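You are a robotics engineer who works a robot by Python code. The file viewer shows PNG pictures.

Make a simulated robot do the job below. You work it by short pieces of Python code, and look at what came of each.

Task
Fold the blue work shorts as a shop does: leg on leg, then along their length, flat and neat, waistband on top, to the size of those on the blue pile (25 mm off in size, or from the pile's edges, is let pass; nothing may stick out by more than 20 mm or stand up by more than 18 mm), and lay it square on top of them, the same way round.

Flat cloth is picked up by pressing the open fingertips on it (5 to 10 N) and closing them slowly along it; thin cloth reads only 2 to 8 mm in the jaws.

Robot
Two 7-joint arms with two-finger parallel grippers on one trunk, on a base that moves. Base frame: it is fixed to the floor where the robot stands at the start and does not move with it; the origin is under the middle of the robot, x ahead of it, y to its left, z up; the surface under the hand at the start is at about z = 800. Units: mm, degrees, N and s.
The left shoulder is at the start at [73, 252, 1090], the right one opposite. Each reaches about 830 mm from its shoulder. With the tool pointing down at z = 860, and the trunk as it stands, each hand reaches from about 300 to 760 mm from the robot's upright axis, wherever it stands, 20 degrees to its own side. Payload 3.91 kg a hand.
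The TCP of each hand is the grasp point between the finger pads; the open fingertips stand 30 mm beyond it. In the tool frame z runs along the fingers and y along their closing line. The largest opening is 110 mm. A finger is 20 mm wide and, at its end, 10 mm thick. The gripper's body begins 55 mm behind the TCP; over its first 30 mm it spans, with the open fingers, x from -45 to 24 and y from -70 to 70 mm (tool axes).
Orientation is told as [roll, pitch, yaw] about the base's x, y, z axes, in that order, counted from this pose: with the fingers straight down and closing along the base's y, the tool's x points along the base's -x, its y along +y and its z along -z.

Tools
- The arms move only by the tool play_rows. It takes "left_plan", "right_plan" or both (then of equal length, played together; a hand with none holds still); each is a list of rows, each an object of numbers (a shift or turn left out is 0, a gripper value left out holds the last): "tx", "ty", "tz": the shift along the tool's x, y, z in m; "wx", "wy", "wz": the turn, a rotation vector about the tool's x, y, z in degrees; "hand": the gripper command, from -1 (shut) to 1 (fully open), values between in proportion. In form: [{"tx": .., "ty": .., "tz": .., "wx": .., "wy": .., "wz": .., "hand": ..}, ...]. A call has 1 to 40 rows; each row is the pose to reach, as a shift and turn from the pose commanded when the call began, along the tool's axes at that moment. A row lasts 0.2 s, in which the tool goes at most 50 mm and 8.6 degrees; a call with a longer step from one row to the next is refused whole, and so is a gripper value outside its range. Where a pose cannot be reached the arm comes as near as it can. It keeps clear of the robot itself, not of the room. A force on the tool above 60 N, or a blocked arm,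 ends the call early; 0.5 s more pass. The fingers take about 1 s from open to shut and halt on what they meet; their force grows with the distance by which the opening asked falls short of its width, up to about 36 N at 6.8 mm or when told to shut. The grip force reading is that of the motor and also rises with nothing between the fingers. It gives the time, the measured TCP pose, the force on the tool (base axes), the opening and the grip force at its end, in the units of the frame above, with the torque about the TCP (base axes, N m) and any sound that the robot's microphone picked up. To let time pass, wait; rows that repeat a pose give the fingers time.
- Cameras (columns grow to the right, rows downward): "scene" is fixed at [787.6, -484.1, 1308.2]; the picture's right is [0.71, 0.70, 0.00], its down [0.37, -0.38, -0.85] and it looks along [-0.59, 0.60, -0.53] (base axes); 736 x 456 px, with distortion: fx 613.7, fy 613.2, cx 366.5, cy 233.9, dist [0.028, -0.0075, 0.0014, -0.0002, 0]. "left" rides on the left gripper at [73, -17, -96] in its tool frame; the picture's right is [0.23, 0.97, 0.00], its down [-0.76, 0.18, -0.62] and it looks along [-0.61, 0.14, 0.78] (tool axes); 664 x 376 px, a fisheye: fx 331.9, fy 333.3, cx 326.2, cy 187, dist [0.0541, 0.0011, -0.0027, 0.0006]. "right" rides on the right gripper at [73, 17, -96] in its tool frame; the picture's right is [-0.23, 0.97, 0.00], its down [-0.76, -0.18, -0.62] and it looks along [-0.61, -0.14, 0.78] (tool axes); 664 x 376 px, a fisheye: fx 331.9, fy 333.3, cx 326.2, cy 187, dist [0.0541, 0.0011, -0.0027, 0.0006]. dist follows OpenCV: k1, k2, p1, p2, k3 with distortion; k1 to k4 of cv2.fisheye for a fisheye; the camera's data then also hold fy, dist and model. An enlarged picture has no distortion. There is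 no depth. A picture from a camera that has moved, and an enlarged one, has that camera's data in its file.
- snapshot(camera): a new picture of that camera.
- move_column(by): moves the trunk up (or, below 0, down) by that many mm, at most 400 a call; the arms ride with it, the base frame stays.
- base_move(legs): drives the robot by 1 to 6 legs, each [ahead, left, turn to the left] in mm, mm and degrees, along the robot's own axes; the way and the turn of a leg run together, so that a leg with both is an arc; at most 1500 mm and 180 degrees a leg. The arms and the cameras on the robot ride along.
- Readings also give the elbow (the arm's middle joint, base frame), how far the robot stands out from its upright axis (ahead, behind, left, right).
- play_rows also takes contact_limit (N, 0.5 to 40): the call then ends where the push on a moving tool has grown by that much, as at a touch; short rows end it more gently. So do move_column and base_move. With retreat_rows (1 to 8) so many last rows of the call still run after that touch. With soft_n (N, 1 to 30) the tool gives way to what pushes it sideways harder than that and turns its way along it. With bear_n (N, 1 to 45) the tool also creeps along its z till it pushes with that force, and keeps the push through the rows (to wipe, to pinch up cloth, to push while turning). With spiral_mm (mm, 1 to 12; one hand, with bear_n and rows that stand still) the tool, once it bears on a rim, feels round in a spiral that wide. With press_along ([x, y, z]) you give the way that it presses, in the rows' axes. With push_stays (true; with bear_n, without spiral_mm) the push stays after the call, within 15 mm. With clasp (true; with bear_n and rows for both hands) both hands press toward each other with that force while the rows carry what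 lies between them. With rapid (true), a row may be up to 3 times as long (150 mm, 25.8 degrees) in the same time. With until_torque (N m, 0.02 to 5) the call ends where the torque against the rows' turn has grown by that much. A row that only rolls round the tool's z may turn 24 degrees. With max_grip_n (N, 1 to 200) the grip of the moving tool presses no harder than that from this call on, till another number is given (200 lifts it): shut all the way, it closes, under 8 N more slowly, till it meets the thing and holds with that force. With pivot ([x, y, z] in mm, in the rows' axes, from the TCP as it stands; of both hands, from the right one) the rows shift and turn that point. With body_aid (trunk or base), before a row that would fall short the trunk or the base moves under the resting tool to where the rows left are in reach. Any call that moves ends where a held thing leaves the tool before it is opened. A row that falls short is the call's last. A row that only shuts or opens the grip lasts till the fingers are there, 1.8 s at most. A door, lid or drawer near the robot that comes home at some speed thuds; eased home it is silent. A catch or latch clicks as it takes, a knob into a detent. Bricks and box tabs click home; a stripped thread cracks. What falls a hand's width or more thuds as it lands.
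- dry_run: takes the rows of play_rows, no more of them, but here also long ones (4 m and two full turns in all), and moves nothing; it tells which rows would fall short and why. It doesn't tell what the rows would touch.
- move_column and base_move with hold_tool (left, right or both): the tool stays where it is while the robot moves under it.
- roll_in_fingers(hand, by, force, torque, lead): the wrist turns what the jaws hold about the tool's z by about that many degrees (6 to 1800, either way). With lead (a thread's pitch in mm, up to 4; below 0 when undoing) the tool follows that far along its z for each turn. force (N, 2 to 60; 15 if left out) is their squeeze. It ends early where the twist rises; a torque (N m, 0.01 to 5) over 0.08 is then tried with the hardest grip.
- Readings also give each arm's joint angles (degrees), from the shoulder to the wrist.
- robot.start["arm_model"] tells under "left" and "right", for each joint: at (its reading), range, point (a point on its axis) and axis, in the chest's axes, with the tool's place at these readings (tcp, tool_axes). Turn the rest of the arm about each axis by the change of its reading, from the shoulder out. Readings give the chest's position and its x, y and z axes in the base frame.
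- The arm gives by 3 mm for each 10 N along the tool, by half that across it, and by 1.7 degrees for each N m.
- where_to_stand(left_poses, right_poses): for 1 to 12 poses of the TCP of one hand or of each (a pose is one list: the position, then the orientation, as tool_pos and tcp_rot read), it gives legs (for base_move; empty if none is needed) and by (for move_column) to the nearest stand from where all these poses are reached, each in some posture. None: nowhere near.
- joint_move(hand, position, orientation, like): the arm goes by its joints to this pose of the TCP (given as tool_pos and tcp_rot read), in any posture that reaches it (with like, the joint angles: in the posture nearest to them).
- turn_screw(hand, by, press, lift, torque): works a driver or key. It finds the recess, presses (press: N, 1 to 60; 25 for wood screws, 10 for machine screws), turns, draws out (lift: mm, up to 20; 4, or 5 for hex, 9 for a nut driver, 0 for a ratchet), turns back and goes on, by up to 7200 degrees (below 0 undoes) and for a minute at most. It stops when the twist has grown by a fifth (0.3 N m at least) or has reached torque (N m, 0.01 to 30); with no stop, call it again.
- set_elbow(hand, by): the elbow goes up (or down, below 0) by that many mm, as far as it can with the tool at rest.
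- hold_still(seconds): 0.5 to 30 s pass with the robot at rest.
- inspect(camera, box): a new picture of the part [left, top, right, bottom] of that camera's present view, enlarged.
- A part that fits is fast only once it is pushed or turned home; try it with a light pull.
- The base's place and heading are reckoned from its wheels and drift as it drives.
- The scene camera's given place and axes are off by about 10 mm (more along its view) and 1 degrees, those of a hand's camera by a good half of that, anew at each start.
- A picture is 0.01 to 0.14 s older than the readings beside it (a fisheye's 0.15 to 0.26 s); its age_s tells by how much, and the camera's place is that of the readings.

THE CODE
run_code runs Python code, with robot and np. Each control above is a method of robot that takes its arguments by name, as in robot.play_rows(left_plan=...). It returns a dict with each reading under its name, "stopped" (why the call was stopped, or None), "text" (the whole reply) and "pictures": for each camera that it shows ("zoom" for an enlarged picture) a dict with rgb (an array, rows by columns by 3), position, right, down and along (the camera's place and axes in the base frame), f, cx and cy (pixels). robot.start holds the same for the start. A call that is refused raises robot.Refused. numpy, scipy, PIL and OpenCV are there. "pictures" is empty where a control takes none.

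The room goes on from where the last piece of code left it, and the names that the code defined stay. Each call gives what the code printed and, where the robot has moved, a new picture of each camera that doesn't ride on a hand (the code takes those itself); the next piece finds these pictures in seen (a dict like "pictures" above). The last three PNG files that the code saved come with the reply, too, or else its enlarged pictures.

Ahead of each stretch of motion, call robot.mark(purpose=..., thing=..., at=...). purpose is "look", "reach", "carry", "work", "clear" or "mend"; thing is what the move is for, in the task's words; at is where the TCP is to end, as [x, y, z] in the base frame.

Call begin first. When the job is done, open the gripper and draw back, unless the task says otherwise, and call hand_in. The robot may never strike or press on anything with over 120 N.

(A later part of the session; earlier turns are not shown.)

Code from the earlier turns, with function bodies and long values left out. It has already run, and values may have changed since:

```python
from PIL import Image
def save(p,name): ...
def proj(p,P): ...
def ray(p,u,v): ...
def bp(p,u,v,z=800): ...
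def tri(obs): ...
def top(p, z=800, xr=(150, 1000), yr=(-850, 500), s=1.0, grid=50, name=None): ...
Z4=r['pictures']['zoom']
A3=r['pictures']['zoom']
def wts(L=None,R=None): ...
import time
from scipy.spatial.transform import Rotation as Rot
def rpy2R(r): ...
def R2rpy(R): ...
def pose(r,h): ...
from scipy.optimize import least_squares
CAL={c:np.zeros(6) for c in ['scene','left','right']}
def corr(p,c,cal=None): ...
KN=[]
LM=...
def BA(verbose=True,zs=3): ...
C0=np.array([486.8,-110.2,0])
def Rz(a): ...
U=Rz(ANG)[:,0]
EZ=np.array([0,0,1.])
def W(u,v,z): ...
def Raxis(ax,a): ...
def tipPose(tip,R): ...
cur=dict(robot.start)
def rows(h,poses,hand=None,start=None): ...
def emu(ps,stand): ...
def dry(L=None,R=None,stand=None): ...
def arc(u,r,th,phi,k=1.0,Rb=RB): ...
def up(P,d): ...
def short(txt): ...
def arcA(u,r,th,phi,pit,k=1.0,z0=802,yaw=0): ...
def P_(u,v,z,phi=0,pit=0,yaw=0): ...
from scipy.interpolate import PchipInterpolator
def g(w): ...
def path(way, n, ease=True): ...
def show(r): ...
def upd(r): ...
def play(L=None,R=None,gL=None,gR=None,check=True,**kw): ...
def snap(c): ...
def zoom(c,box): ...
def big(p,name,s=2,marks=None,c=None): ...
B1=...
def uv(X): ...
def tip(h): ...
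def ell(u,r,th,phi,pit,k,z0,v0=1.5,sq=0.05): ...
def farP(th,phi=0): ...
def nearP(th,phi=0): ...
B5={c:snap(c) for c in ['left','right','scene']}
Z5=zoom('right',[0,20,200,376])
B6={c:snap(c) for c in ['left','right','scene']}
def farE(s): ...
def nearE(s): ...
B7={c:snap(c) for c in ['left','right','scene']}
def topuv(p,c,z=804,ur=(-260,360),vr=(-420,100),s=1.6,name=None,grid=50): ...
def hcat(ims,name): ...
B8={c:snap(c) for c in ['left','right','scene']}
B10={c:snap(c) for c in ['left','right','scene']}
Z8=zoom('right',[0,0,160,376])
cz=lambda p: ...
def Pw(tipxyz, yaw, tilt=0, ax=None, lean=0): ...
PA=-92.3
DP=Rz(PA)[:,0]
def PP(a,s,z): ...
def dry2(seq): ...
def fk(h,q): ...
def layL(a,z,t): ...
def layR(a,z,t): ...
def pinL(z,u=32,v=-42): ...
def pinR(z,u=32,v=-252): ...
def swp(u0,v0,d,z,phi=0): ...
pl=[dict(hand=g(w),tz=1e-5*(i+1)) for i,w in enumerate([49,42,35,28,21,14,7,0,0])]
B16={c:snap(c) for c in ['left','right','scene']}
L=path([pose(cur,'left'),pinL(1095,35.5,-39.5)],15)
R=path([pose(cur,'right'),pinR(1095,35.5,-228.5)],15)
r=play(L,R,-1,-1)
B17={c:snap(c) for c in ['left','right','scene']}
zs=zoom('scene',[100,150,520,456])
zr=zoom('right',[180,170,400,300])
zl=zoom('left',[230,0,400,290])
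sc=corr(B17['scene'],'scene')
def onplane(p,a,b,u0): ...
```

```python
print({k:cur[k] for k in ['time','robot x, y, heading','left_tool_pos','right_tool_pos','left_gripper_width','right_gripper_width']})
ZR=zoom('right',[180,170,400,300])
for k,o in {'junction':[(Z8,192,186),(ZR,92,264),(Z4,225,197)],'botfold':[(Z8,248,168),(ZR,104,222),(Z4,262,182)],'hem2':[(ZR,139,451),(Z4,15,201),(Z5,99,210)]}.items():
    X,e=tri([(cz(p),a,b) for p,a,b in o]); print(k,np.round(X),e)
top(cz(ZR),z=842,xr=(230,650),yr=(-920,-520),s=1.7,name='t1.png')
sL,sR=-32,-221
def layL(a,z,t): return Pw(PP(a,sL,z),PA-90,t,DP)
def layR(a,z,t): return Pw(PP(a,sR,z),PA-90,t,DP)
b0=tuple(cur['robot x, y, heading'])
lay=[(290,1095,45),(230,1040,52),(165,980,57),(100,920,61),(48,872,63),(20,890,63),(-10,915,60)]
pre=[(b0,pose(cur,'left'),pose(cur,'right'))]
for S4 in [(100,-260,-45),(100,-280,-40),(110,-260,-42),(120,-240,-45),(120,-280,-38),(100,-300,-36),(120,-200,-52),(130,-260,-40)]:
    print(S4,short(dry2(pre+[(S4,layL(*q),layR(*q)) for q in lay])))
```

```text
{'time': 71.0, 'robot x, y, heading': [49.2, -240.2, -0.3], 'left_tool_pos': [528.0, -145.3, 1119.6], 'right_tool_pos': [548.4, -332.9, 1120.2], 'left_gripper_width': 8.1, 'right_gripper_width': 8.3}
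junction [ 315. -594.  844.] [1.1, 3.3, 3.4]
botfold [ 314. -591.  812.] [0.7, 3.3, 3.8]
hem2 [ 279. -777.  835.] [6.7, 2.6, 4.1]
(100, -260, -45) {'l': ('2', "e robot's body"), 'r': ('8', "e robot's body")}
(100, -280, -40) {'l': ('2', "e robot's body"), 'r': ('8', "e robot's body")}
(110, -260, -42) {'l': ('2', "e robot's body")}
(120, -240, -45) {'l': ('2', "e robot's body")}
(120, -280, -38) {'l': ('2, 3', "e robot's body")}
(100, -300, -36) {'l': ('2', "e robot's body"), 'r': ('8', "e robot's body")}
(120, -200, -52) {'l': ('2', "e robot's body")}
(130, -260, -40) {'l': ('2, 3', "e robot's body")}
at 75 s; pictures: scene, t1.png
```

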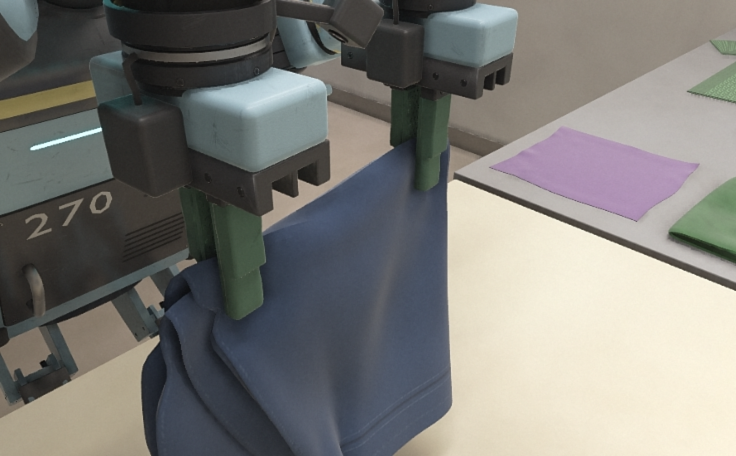

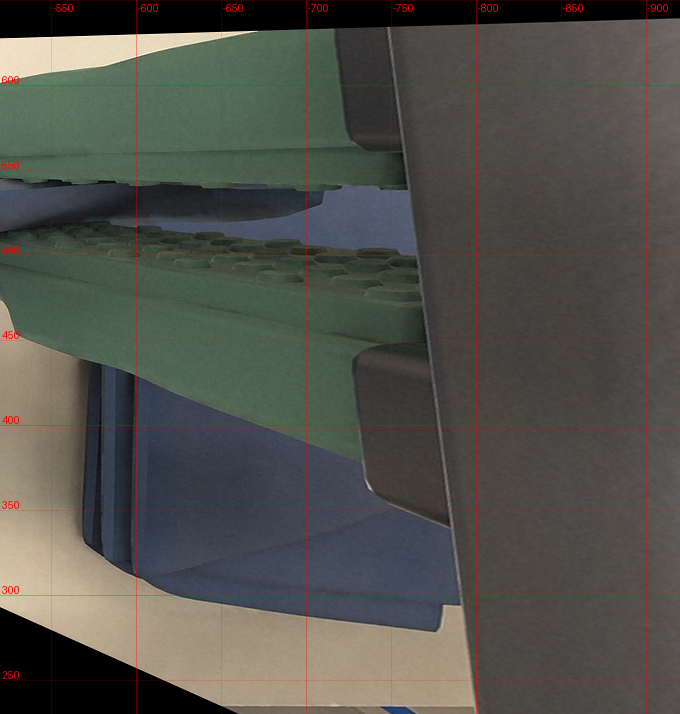

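```python
pa_=corr(B5['scene'],'scene'); pb_=dict(corr(B6['scene'],'scene')); pb_['position']=pb_['position']-np.array([46.5,-239.5,0])
hcat([Image.fromarray(B1['scene']['rgb'][60:360,60:400].astype(np.uint8)).resize((850,750),Image.LANCZOS),Image.fromarray(B10['scene']['rgb'][60:410,0:300].astype(np.uint8)).resize((750,875),Image.LANCZOS)],'z1.png')
for nm,a,b in [('bumper',(299,186),(201,243))]:
    print(nm,tri([(pa_,*a),(pb_,*b)]))
zt=zoom('left',[0,0,140,300]); save(zt,'z2.png')
top(corr(B17['left'],'left'),z=790,xr=(-100,350),yr=(-550,100),s=1.5,name='t1.png')
```

```text
bumper (array([-20.71677947, 165.95853351, 769.99975963]), [1.9, 1.9])
at 75 s; pictures: z1.png, z2.png, t1.png
```

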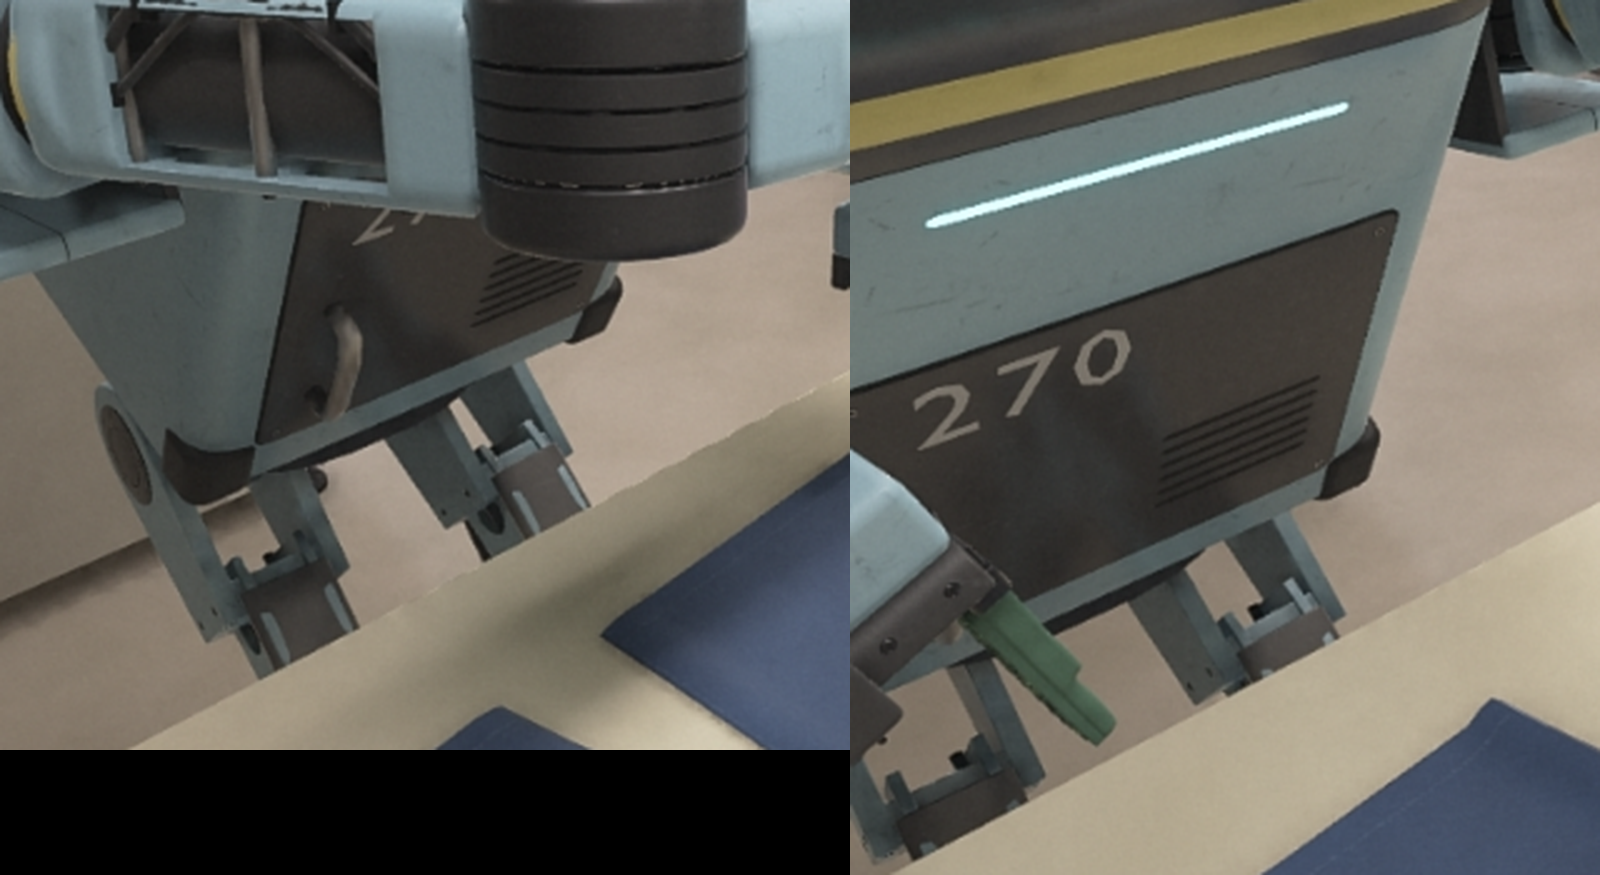

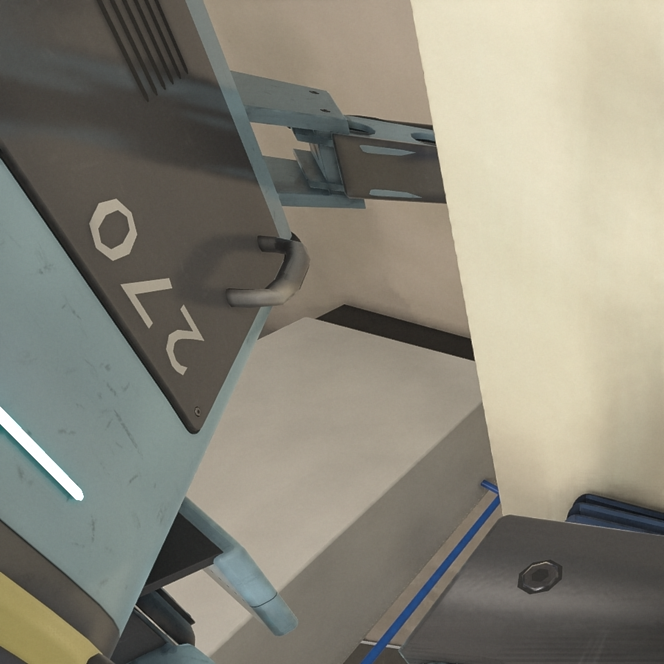

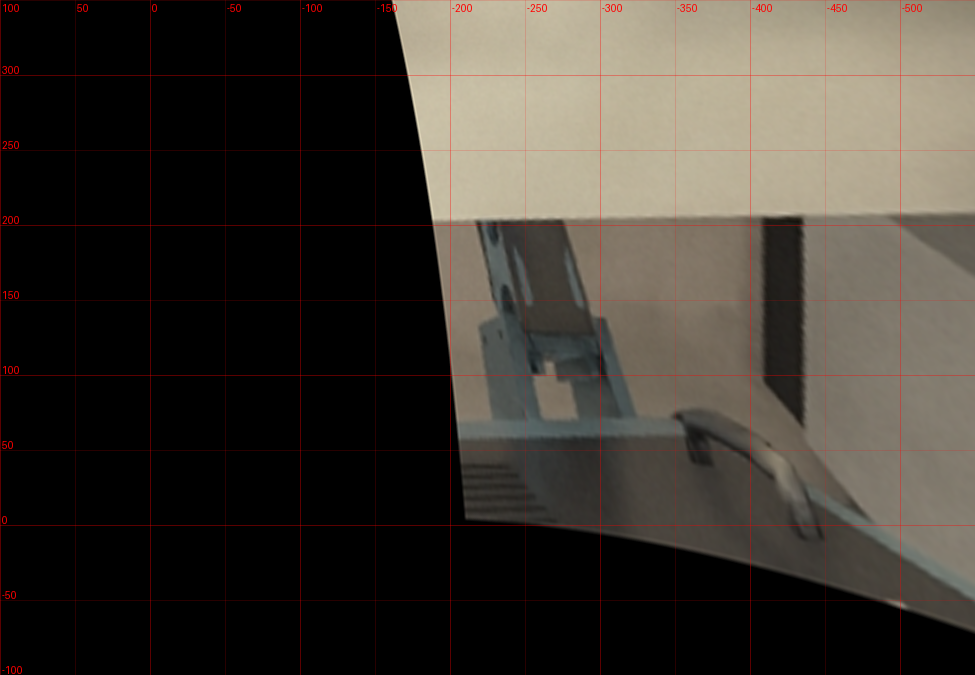

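```python
lay=[(272,1088,52),(225,1035,55),(165,978,58),(100,920,60),(48,872,61),(25,888,61),(-5,910,58)]
t=time.time()
for h in (-20,-28,-35,-42,-50):
    bx=round(187-5*np.cos(np.radians(h))-180*np.sin(np.radians(-h)))
    for y in (-240,-280,-320,-360,-400):
        S4=(bx,y,h); print(S4,short(dry2(pre+[(S4,layL(*q),layR(*q)) for q in lay])))
print(time.time()-t)
```

```text
(121, -240, -20) {'l': ('2, 3, 4', "e robot's body"), 'r': ('2, 3, 4', ' the shoulder)')}
(121, -280, -20) {'l': ('2, 3, 4', "e robot's body"), 'r': ('2, 3, 4', ' the shoulder)')}
(121, -320, -20) {'l': ('2, 3', "e robot's body"), 'r': ('2, 3', ' the shoulder)')}
(121, -360, -20) {'l': ('2, 3', "e robot's body"), 'r': ('2, 3', ' the shoulder)')}
(121, -400, -20) {'l': ('2', "e robot's body"), 'r': ('2, 3, 8', ' the shoulder)')}
(98, -240, -28) {'l': ('2, 3, 4', "e robot's body")}
(98, -280, -28) {'l': ('2, 3', "e robot's body")}
(98, -320, -28) {'l': ('2, 3', "e robot's body")}
(98, -360, -28) {'r': ('8', "e robot's body")}
(98, -400, -28) {'r': ('6, 7, 8', "e robot's body")}
(80, -240, -35) {'l': ('2, 3', "e robot's body")}
(80, -280, -35) {'l': ('2', "e robot's body")}
(80, -320, -35) {'r': ('8', "e robot's body")}
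(80, -360, -35) {'r': ('6, 7, 8', "e robot's body")}
(80, -400, -35) {'r': ('6, 7, 8', "e robot's body")}
(63, -240, -42) {'l': ('2', "e robot's body")}
(63, -280, -42) {'r': ('8', "e robot's body")}
(63, -320, -42) {'r': ('6, 7, 8', "e robot's body")}
(63, -360, -42) {'r': ('6, 7, 8', "e robot's body")}
(63, -400, -42) {'r': ('5, 6, 7, 8', "e robot's body")}
(46, -240, -50) {'r': ('8', "e robot's body")}
(46, -280, -50) {'r': ('6, 7, 8', "e robot's body")}
(46, -320, -50) {'r': ('5, 6, 7, 8', "e robot's body")}
(46, -360, -50) {'r': ('5, 6, 7, 8', "e robot's body")}
(46, -400, -50) {'r': ('4, 5, 6, 7, 8', "e robot's body")}
8.708277702331543
at 75 s; pictures: scene
```

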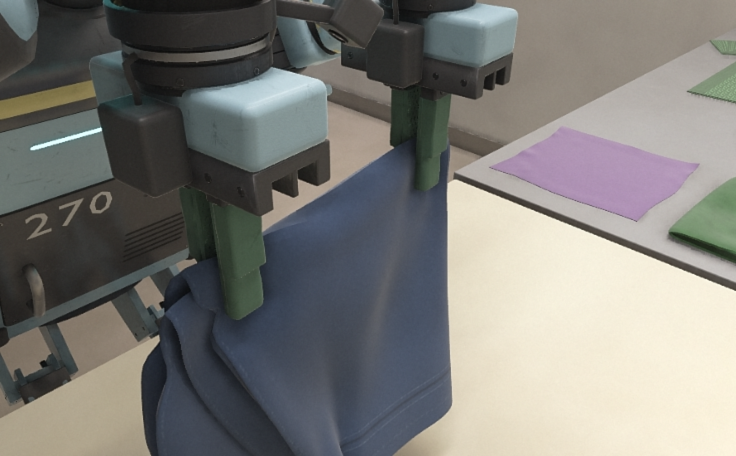

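```python
for S4 in [(50,-258,-46),(46,-254,-45),(54,-262,-47)]:
    print(S4,short(dry2(pre+[(S4,layL(*q),layR(*q)) for q in lay[:-1]+[(5,925,55)]])))
robot.mark(purpose='carry',thing='folded blue work shorts to the blue pile',at=layR(48,872,61)[0].tolist())
r=upd(robot.base_move(legs=[[5,-18,-45.7]])); show(r)
B18={c:snap(c) for c in ['left','right','scene']}
big(B18['right'],'r.png',1.8); big(B18['left'],'l.png',1.8)
```

```text
(50, -258, -46) {}
(46, -254, -45) {'l': ('2', "e robot's body")}
(54, -262, -47) {'r': ('7, 8', "e robot's body")}
stopped None
time 77.9
robot x, y, heading [49.1, -257.1, -46.9]
left_tool_pos [444.5, -539.9, 1120.3]
left_tcp_rot [-0.4, 0.0, -130.1]
left_contact_force [-0.4, -0.1, -1.4]
left_gripper_width 7.9
left_grip_force 14.3
left_joint angles [145.8, 25.4, -86.3, 92.8, 114.7, -102.9, -12.1]
right_tool_pos [321.5, -682.8, 1120.5]
right_tcp_rot [-0.4, -0.1, -130.0]
right_contact_force [0.5, 0.6, -1.1]
right_gripper_width 7.9
right_grip_force 31.4
right_joint angles [145.5, 23.1, -87.3, 87.5, -66.6, 103.4, -29.1]
at 79 s; pictures: scene, r.png, l.png
```

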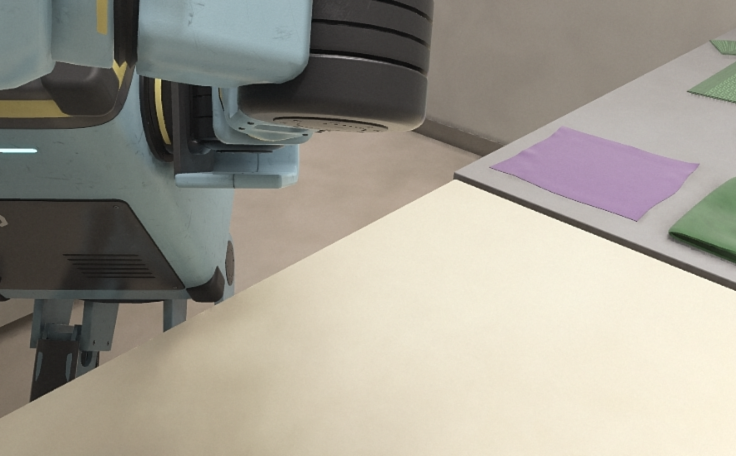

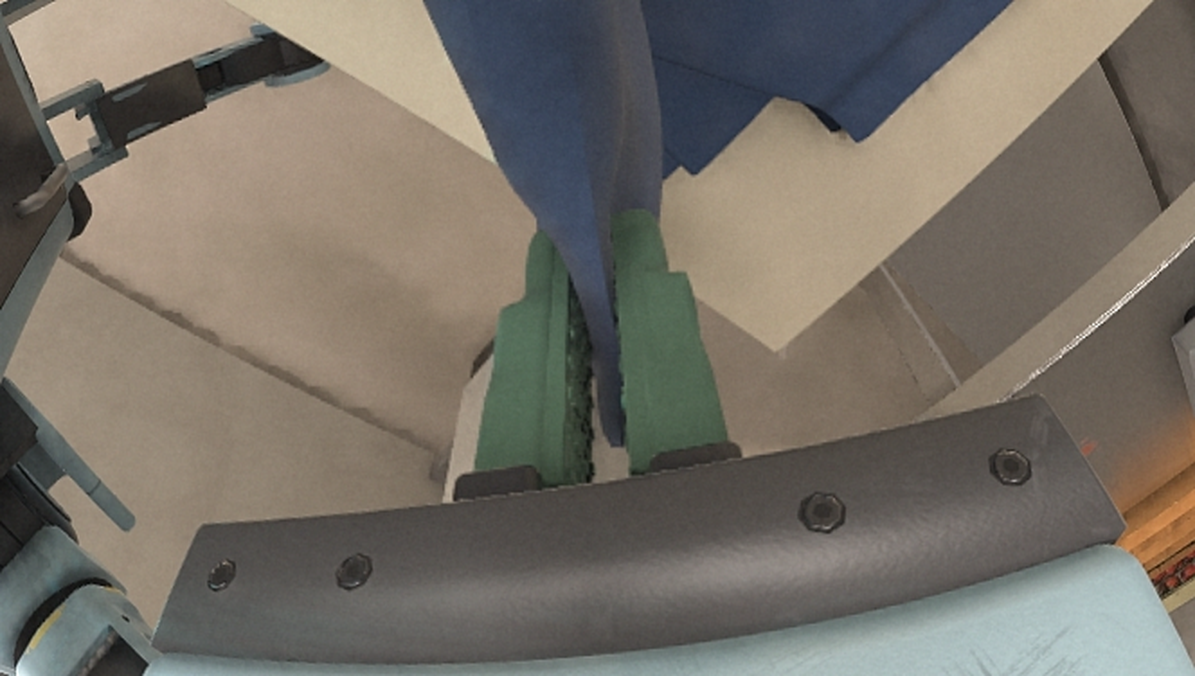

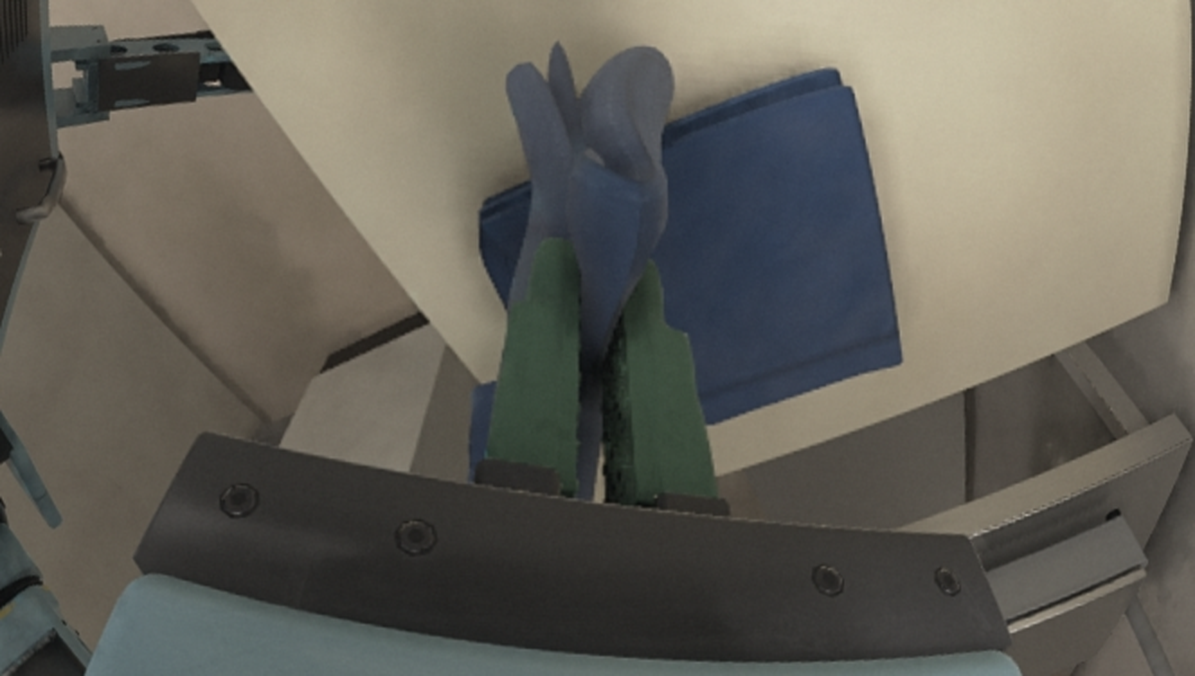

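```python
ZL2=zoom('left',[240,0,540,280]); ZR2=zoom('right',[300,0,620,220])
def brighten(I,gm=0.7): return I.point(lambda v:int(255*(v/255)**gm))
hcat([brighten(top(corr(ZL2,'left'),z=850,xr=(200,650),yr=(-1000,-540),s=1.7)),brighten(top(corr(ZR2,'right'),z=850,xr=(200,650),yr=(-1000,-540),s=1.7))],'t1.png')
save(ZL2,'z1.png'); save(ZR2,'z2.png')
```

```text
at 79 s; pictures: t1.png, z1.png, z2.png
```

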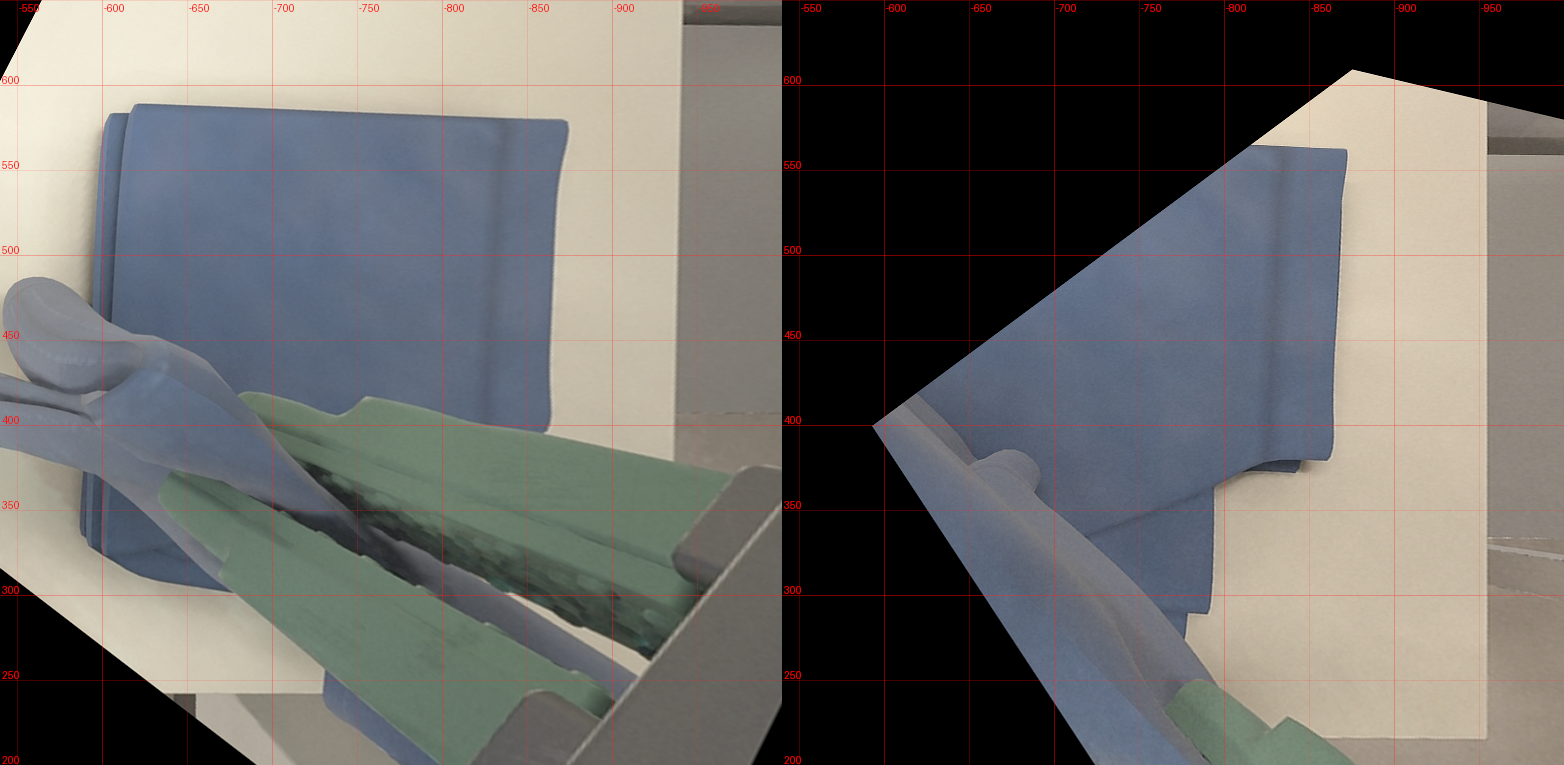

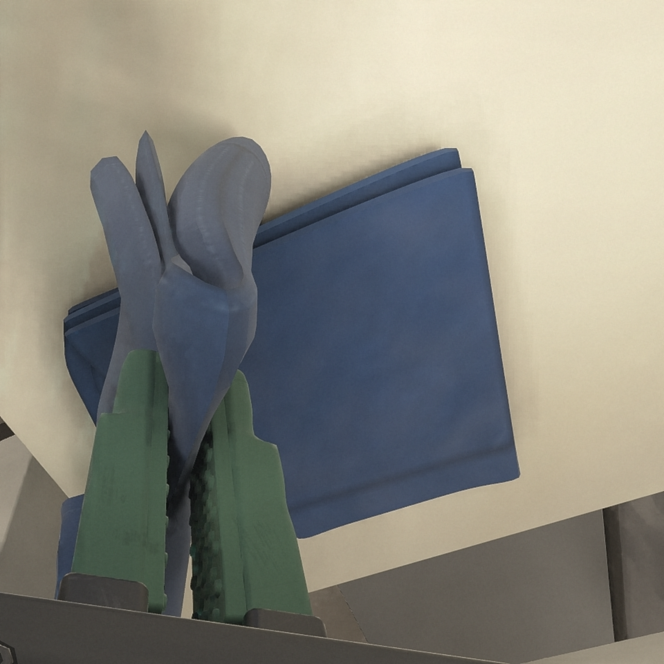

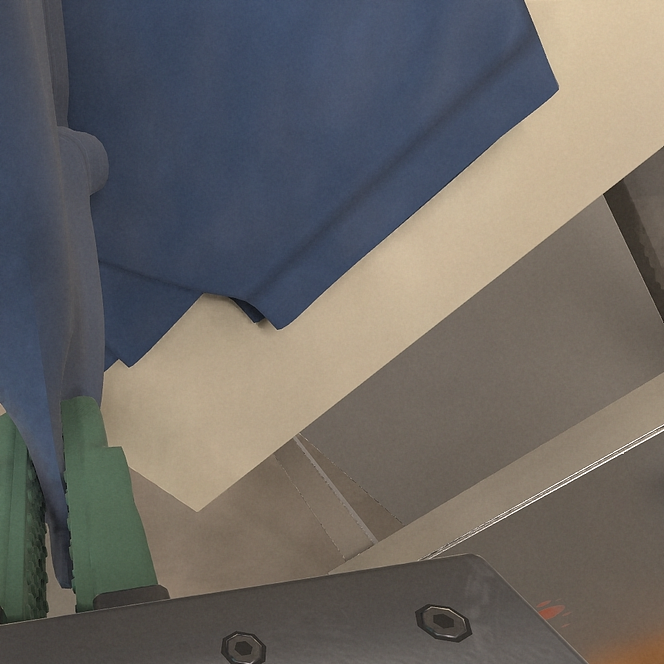

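```python
def f15(a,b,s): return ((a+.5)/s-.5,(b+.5)/s-.5)
# obs: (cam,pic,u,v,stand)
LM2={}
for n,d in LM.items():
    LM2[n]=dict(z=(d['z'] if d['z'] is None else 804 if n in('seamtop','bandL') else 802),o=[(c,p,u,v,0) for c,p,u,v in d['o']])
LM2['hemRin']['o']+=[('right',B5['right'],*f15(456,112,1.5),0),('right',B6['right'],*f15(452,110,1.5),1),('right',B7['right'],*f15(931,16,2),1),('right',B8['right'],*f15(584,35,1.5),1)]
LM2['hemRout']=dict(z=802,o=[('right',A3,54,227,0),('right',Z5,437,230,0),('right',B6['right'],*f15(172,194,1.5),1),('right',B7['right'],*f15(263,209,2),1),('right',B8['right'],*f15(85,217,1.5),1),('right',Z8,584,155,1)])
LM2['junction']=dict(z=None,o=[('right',Z4,225,197,0),('right',Z5,258,230,0),('right',Z8,192,186,1),('right',ZR,92,264,1),('left',ZL2,64,333,2)])
LM2['wfar']=dict(z=None,o=[('right',Z4,259,431,0),('right',Z5,178,453,0),('left',ZL2,520,477,2),('right',ZR2,558,90,2)])
LM2['wnear']=dict(z=None,o=[('right',Z4,96,326,0),('right',Z5,93,319,0),('right',ZR2,279,329,2),('left',ZL2,301,537,2)])
LM2['phem']=dict(z=None,o=[('right',Z4,28,226,0),('right',Z5,95,229,0),('right',ZR2,130,367,2)])
LM2['ffar']=dict(z=None,o=[('right',Z4,428,406,0),('right',Z5,361,452,0),('left',ZL2,468,169,2)])
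LM2['tfar']=dict(z=799,o=[('right',Z5,271,604,0),('left',B18['left'],*f15(1168,302,1.8),2)])
pics={}
for n,d in LM2.items():
    for o in d['o']:
        if o[0]!='scene': pics.setdefault((o[0],tuple(np.round(o[1]['position'],0))),len(pics))
BASES=[np.array([2.6,-.7,0]),np.array([49,-240,0]),np.array([49,-257,0])]
def BA2():
    names=list(LM2); cams=list(CAL); nP=len(pics)
    X0=[tri([(corr(p,c),u,v) for c,p,u,v,s in LM2[n]['o']])[0] for n in names]
    X0=[x if abs(x[2]-820)<60 else bp(corr(LM2[n]['o'][0][1],LM2[n]['o'][0][0]),*LM2[n]['o'][0][2:4],840) for x,n in zip(X0,names)]
    x0=np.concatenate([CAL[c] for c in cams]+[np.zeros(6),np.zeros(6*nP)]+X0); k0=24+6*nP
    def view(c,p,s,x,cal):
        q=corr(p,c,cal)
        if c!='scene':
            e=x[24+6*pics[(c,tuple(np.round(p['position'],0)))]:][:6]; Q=Rot.from_rotvec(np.radians(e[3:])).as_matrix()
            q['position']=q['position']+e[:3]
            for k in('right','down','along'): q[k]=Q@q[k]
            if s:
                b=x[18+3*(s-1):][:3]; Q=Rz(b[2]); q['position']=Q@(q['position']-BASES[s])+BASES[s]+np.array([b[0],b[1],0])
                for k in('right','down','along'): q[k]=Q@q[k]
        return q
    rays={}
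    for n in names:
        for i,(c,p,u,v,s) in enumerate(LM2[n]['o']):
            w=ray(p,u,v); rays[n,i]=np.linalg.solve(np.stack([p['right'],p['down'],p['along']],1),w)
    def miss(q,d,X):
        w=d[0]*q['right']+d[1]*q['down']+d[2]*q['along']; w/=np.linalg.norm(w); e=X-q['position']; return e-w*(e@w)
    KR=[np.linalg.solve(np.stack([p['right'],p['down'],p['along']],1),ray(p,u,v)) for c,p,u,v,X,s in KN]
    def f(x,out=None):
        cal={c:x[6*i:6*i+6] for i,c in enumerate(cams)}; res=[]
        for c in cams: res+=list(cal[c]/(np.array([8,8,12,.8,.8,.8]) if c=='scene' else np.array([4,4,5,.6,.6,.6])))
        res+=list(x[18:21]/[5,5,.5])+list((x[21:24]-x[18:21])/[4,4,.6])
        res+=list(x[24:k0]/np.tile([2,2,1.5,.25,.25,.25],nP))
        for (c,p,u,v,X,s),d in zip(KN,KR): res+=list(miss(corr(p,c,cal),d,X)/s)
        for j,n in enumerate(names):
            X=x[k0+3*j:][:3]; ee=[]
            for i,(c,p,u,v,s) in enumerate(LM2[n]['o']):
                e=miss(view(c,p,s,x,cal),rays[n,i],X); res+=list(e/1.8); ee.append(round(float(np.linalg.norm(e)),1))
            if LM2[n]['z'] is not None: res.append((X[2]-LM2[n]['z'])/2.5)
            if out is not None:
                b=x[21:24]; Xn=Rz(-b[2])@(X-BASES[2]-np.array([b[0],b[1],0]))+BASES[2]; out[n]=Xn; print(n,np.round(X),'now',np.round(Xn),ee)
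        return np.array(res)
    s=least_squares(f,x0,loss='soft_l1',max_nfev=25); out={}; f(s.x,out)
    print({c:np.round(s.x[6*i:6*i+6],2).tolist() for i,c in enumerate(cams)},np.round(s.x[18:24],2))
    for k,i in pics.items(): print(k[0],[int(a) for a in k[1]],np.round(s.x[24+6*i:][:6],1))
    return s.x,out
t=time.time(); xs,PT2=BA2(); print(time.time()-t)
```

```text
crotch [ 490. -109.  800.] now [ 492. -115.  800.] [0.5, 2.4, 1.6]
hemLin [299. -95. 800.] now [300. -99. 800.] [0.3, 1.0, 0.7, 2.4]
hemRin [ 307. -163.  802.] now [ 307. -167.  802.] [0.9, 0.5, 0.5, 0.7, 0.9, 0.9, 0.1]
seamtop [716. -84. 802.] now [717. -93. 802.] [1.4, 0.2, 1.4]
notchL [461. 175. 802.] now [466. 169. 802.] [0.8, 1.2, 2.2]
bandL [717. 111. 806.] now [721. 103. 806.] [0.8, 0.4, 1.2]
purpA [219. 438. 796.] now [227. 436. 796.] [0.1, 0.1]
purpB [502. 440. 796.] now [510. 434. 796.] [0.9, 0.9]
purpC [493. 723. 797.] now [505. 717. 797.] [0.1, 0.1]
hemLout [267. 185. 803.] now [272. 182. 803.] [0.2, 0.4]
hemRout [ 338. -444.  802.] now [ 335. -447.  802.] [1.0, 0.7, 0.5, 0.3, 0.4, 0.7]
junction [ 316. -597.  840.] now [ 312. -601.  840.] [1.7, 1.1, 0.2, 0.6, 0.5]
wfar [ 581. -875.  838.] now [ 573. -881.  838.] [0.5, 1.1, 0.8, 0.3]
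wnear [ 393. -866.  836.] now [ 385. -871.  836.] [0.5, 0.5, 1.0, 2.5]
phem [ 297. -795.  833.] now [ 290. -798.  833.] [0.0, 0.4, 0.3]
ffar [ 589. -613.  838.] now [ 584. -620.  838.] [0.4, 0.9, 1.0]
tfar [ 930. -988.  799.] now [ 921. -999.  799.] [0.8, 0.8]
{'scene': [10.89, -4.82, 5.89, -0.13, -0.1, 0.01], 'left': [1.81, -3.35, -6.67, 0.51, -0.86, 0.12], 'right': [-4.14, -2.22, 1.32, -0.93, 0.15, 0.37]} [ 1.87 -1.28  0.19  0.44  0.52  0.69]
left [282, 83, 1203] [-2.3  1.7  0.6  0.2  0.   0. ]
right [303, -193, 1150] [ 0.4  1.3  0.5  0.  -0.1 -0.1]
right [223, 155, 971] [ 2.3 -0.2  0.9 -0.1 -0.1  0.1]
right [307, -101, 1197] [ 1.1 -0.9 -0.2 -0.  -0.2 -0.1]
right [308, -98, 1197] [ 1.4 -0.4  0.2 -0.1 -0.1  0. ]
right [312, -399, 1035] [-0.5 -0.2 -0.4 -0.1  0.   0. ]
right [295, -318, 1058] [ 0.3 -0.2  0.1 -0.  -0.   0. ]
left [613, 41, 928] [-3.7 -2.7 -0.6 -0.1  0.1 -0.1]
right [302, -440, 1065] [-0.9  0.  -0.1  0.   0.1  0. ]
right [558, -258, 1216] [ 0.5  0.2 -0.3  0.1 -0.1  0. ]
left [478, -474, 1215] [-2.6  1.5  0.2  0.1  0.3 -0.1]
right [383, -638, 1216] [ 1.6 -0.9  0.2 -0.1 -0.2  0.1]
6.393885850906372
at 79 s; pictures: none, as the robot has not moved
```

```python
for i,c in enumerate(CAL): CAL[c]=xs[6*i:6*i+6].copy()
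PA=-92.4; DP=Rz(PA)[:,0]; SP=np.cross(EZ,DP); F0=np.array([584,-613,0.])
HD=float(np.linalg.norm(tip('left')-tip('right'))); print(HD)
sM=-34-HD/2
def pair(mid,ang,t):
    d=Rz(ang)[:,0]; s=np.cross(EZ,d)
    return Pw(mid+s*HD/2,ang-90,t,d),Pw(mid-s*HD/2,ang-90,t,d)
def pairpath(keys,n,e=0.65):
    K=np.array([list(k[0])+[k[1],k[2]] for k in keys],float)
    d=np.linalg.norm(np.diff(K[:,:3],axis=0),axis=1)+2*np.abs(np.diff(K[:,3]))+2*np.abs(np.diff(K[:,4]))
    s=np.concatenate([[0],np.cumsum(d)]); s/=s[-1]; f=PchipInterpolator(s,K,axis=0)
    t=np.arange(1,n+1)/n; t=np.clip((1-e)*t+e*(0.5-0.5*np.cos(np.pi*t)),0,1)
    P=[pair(q[:3],q[3],q[4]) for q in f(t)]
    return [p[0] for p in P],[p[1] for p in P]
m0=(tip('left')+tip('right'))/2; a0=cur['left_tcp_rot'][2]+90
for atop in (266,258,250):
    L,R=pairpath([(m0,a0,0),((m0+PP(atop,sM,1092))/2+np.array([12,0,4]),(a0+PA)/2,32),(PP(atop,sM,1088),PA,53)],22)
    L2,R2=pairpath([(PP(atop,sM,1088),PA,53),(PP(222,sM,1030),PA,55),(PP(168,sM,972),PA,58),(PP(105,sM,914),PA,60),(PP(53,sM,865),PA,60)],12)
    s_=short(dry(L+L2,R+R2)); print(atop,s_)
    if not s_: break
robot.mark(purpose='carry',thing='folded blue work shorts onto the blue pile',at=R2[-1][0].tolist())
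r=play(L,R,-1,-1)
if r:
    B19={c:snap(c) for c in ['left','right']}
    big(B19['right'],'r.png',1.8); big(B19['left'],'l.png',1.8); save(zoom('left',[0,0,664,376]),'z1.png')
```

```text
188.5983377967148
266 {}
stopped None
time 83.6
robot x, y, heading [49.1, -257.1, -46.9]
left_tool_pos [539.9, -853.6, 1105.5]
left_tcp_rot [53.1, -0.2, 177.8]
left_contact_force [0.0, 0.3, -1.2]
left_gripper_width 7.9
left_grip_force 14.1
left_joint angles [128.3, -4.2, -73.9, 29.2, 92.5, -52.7, -104.5]
right_tool_pos [351.2, -846.0, 1105.6]
right_tcp_rot [53.1, 0.3, 177.5]
right_contact_force [-1.5, 2.2, 0.5]
right_gripper_width 7.7
right_grip_force 30.5
right_joint angles [148.8, 18.7, -108.6, 86.8, -113.3, 100.0, 16.0]
at 85 s; pictures: scene, r.png, l.png, z1.png
```

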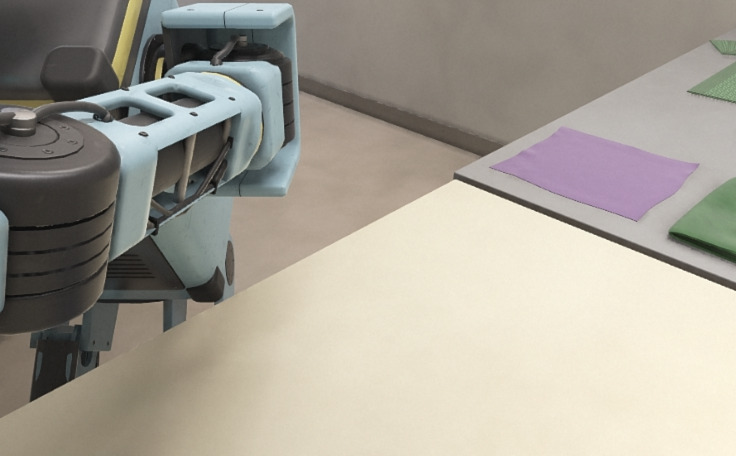

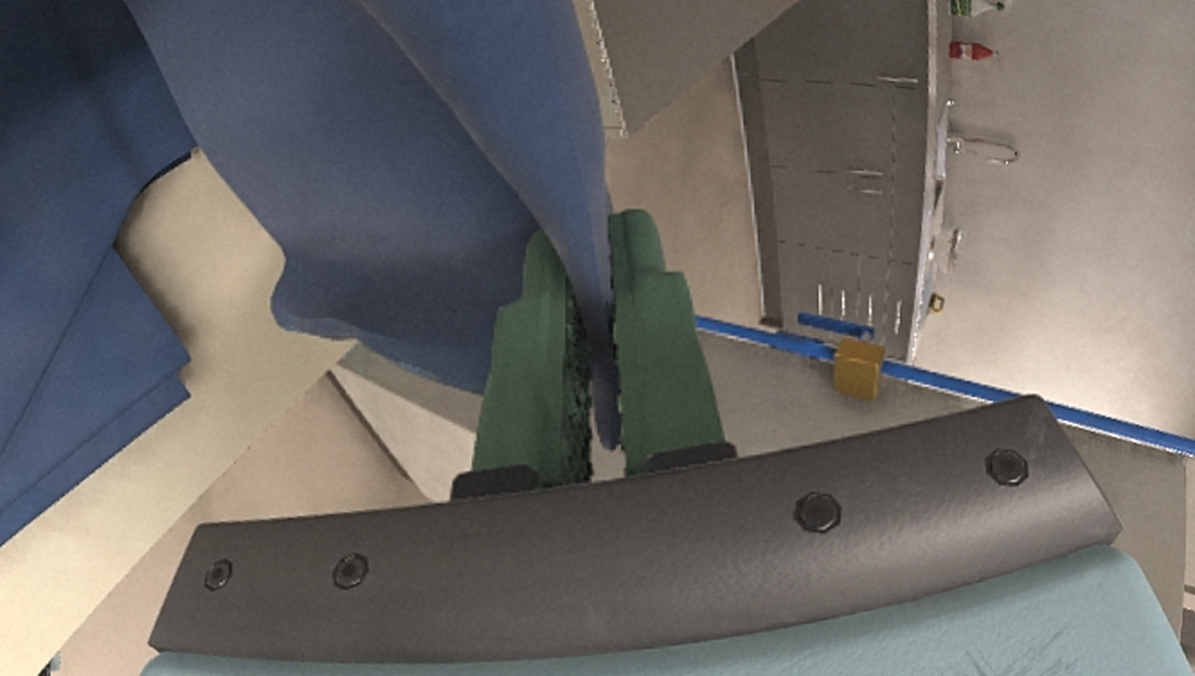

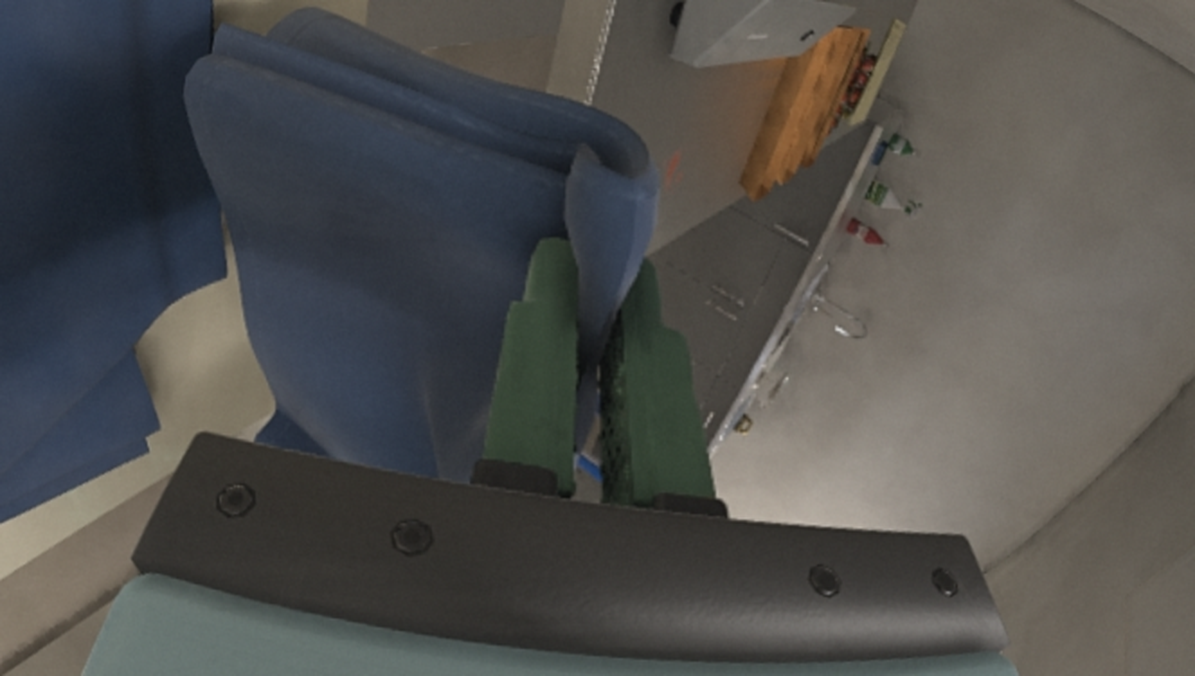

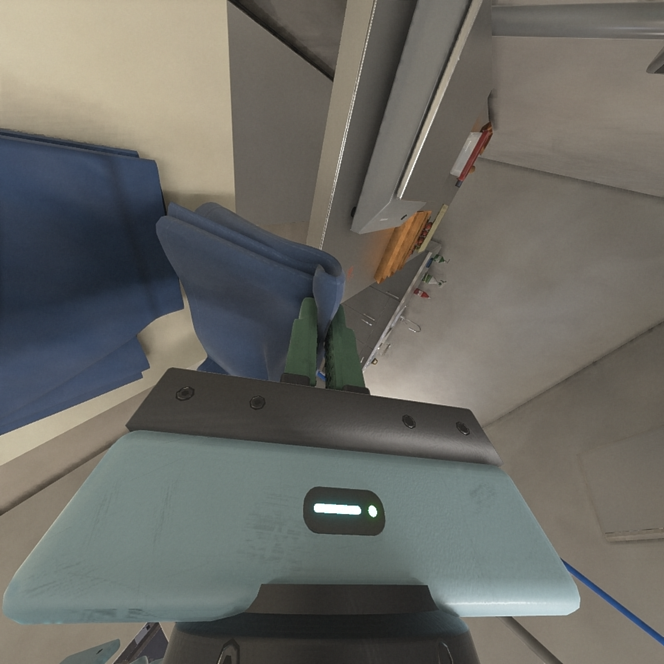

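```python
keys=[(PP(266,sM,1088),PA,53),(PP(262,sM,1030),PA,53),(PP(245,sM,1004),PA,53),(PP(210,sM,990),PA,54),(PP(165,sM,963),PA,56),(PP(135,sM,940),PA,58)]
L,R=pairpath(keys,17,0.5)
r=play(L,R,-1,-1)
if r:
    B20={c:snap(c) for c in ['left','right']}
    big(B20['right'],'r.png',1.8); big(B20['left'],'l.png',1.8); ZL3=zoom('left',[60,0,460,200]); save(ZL3,'z1.png')
```

```text
stopped None
time 90.2
robot x, y, heading [49.1, -257.1, -46.9]
left_tool_pos [546.6, -720.7, 956.8]
left_tcp_rot [57.7, 0.2, 177.5]
left_contact_force [-0.6, -0.3, -0.8]
left_gripper_width 7.9
left_grip_force 13.9
left_joint angles [112.5, 31.4, -84.7, 88.0, 67.3, -34.9, -71.1]
right_tool_pos [356.4, -712.6, 956.0]
right_tcp_rot [57.9, -0.5, 177.8]
right_contact_force [-1.6, 1.8, 1.9]
right_gripper_width 7.7
right_grip_force 31.2
right_joint angles [141.6, 2.6, -119.1, 100.6, -111.0, 103.7, 48.7]
at 90 s; pictures: scene, r.png, l.png, z1.png
```

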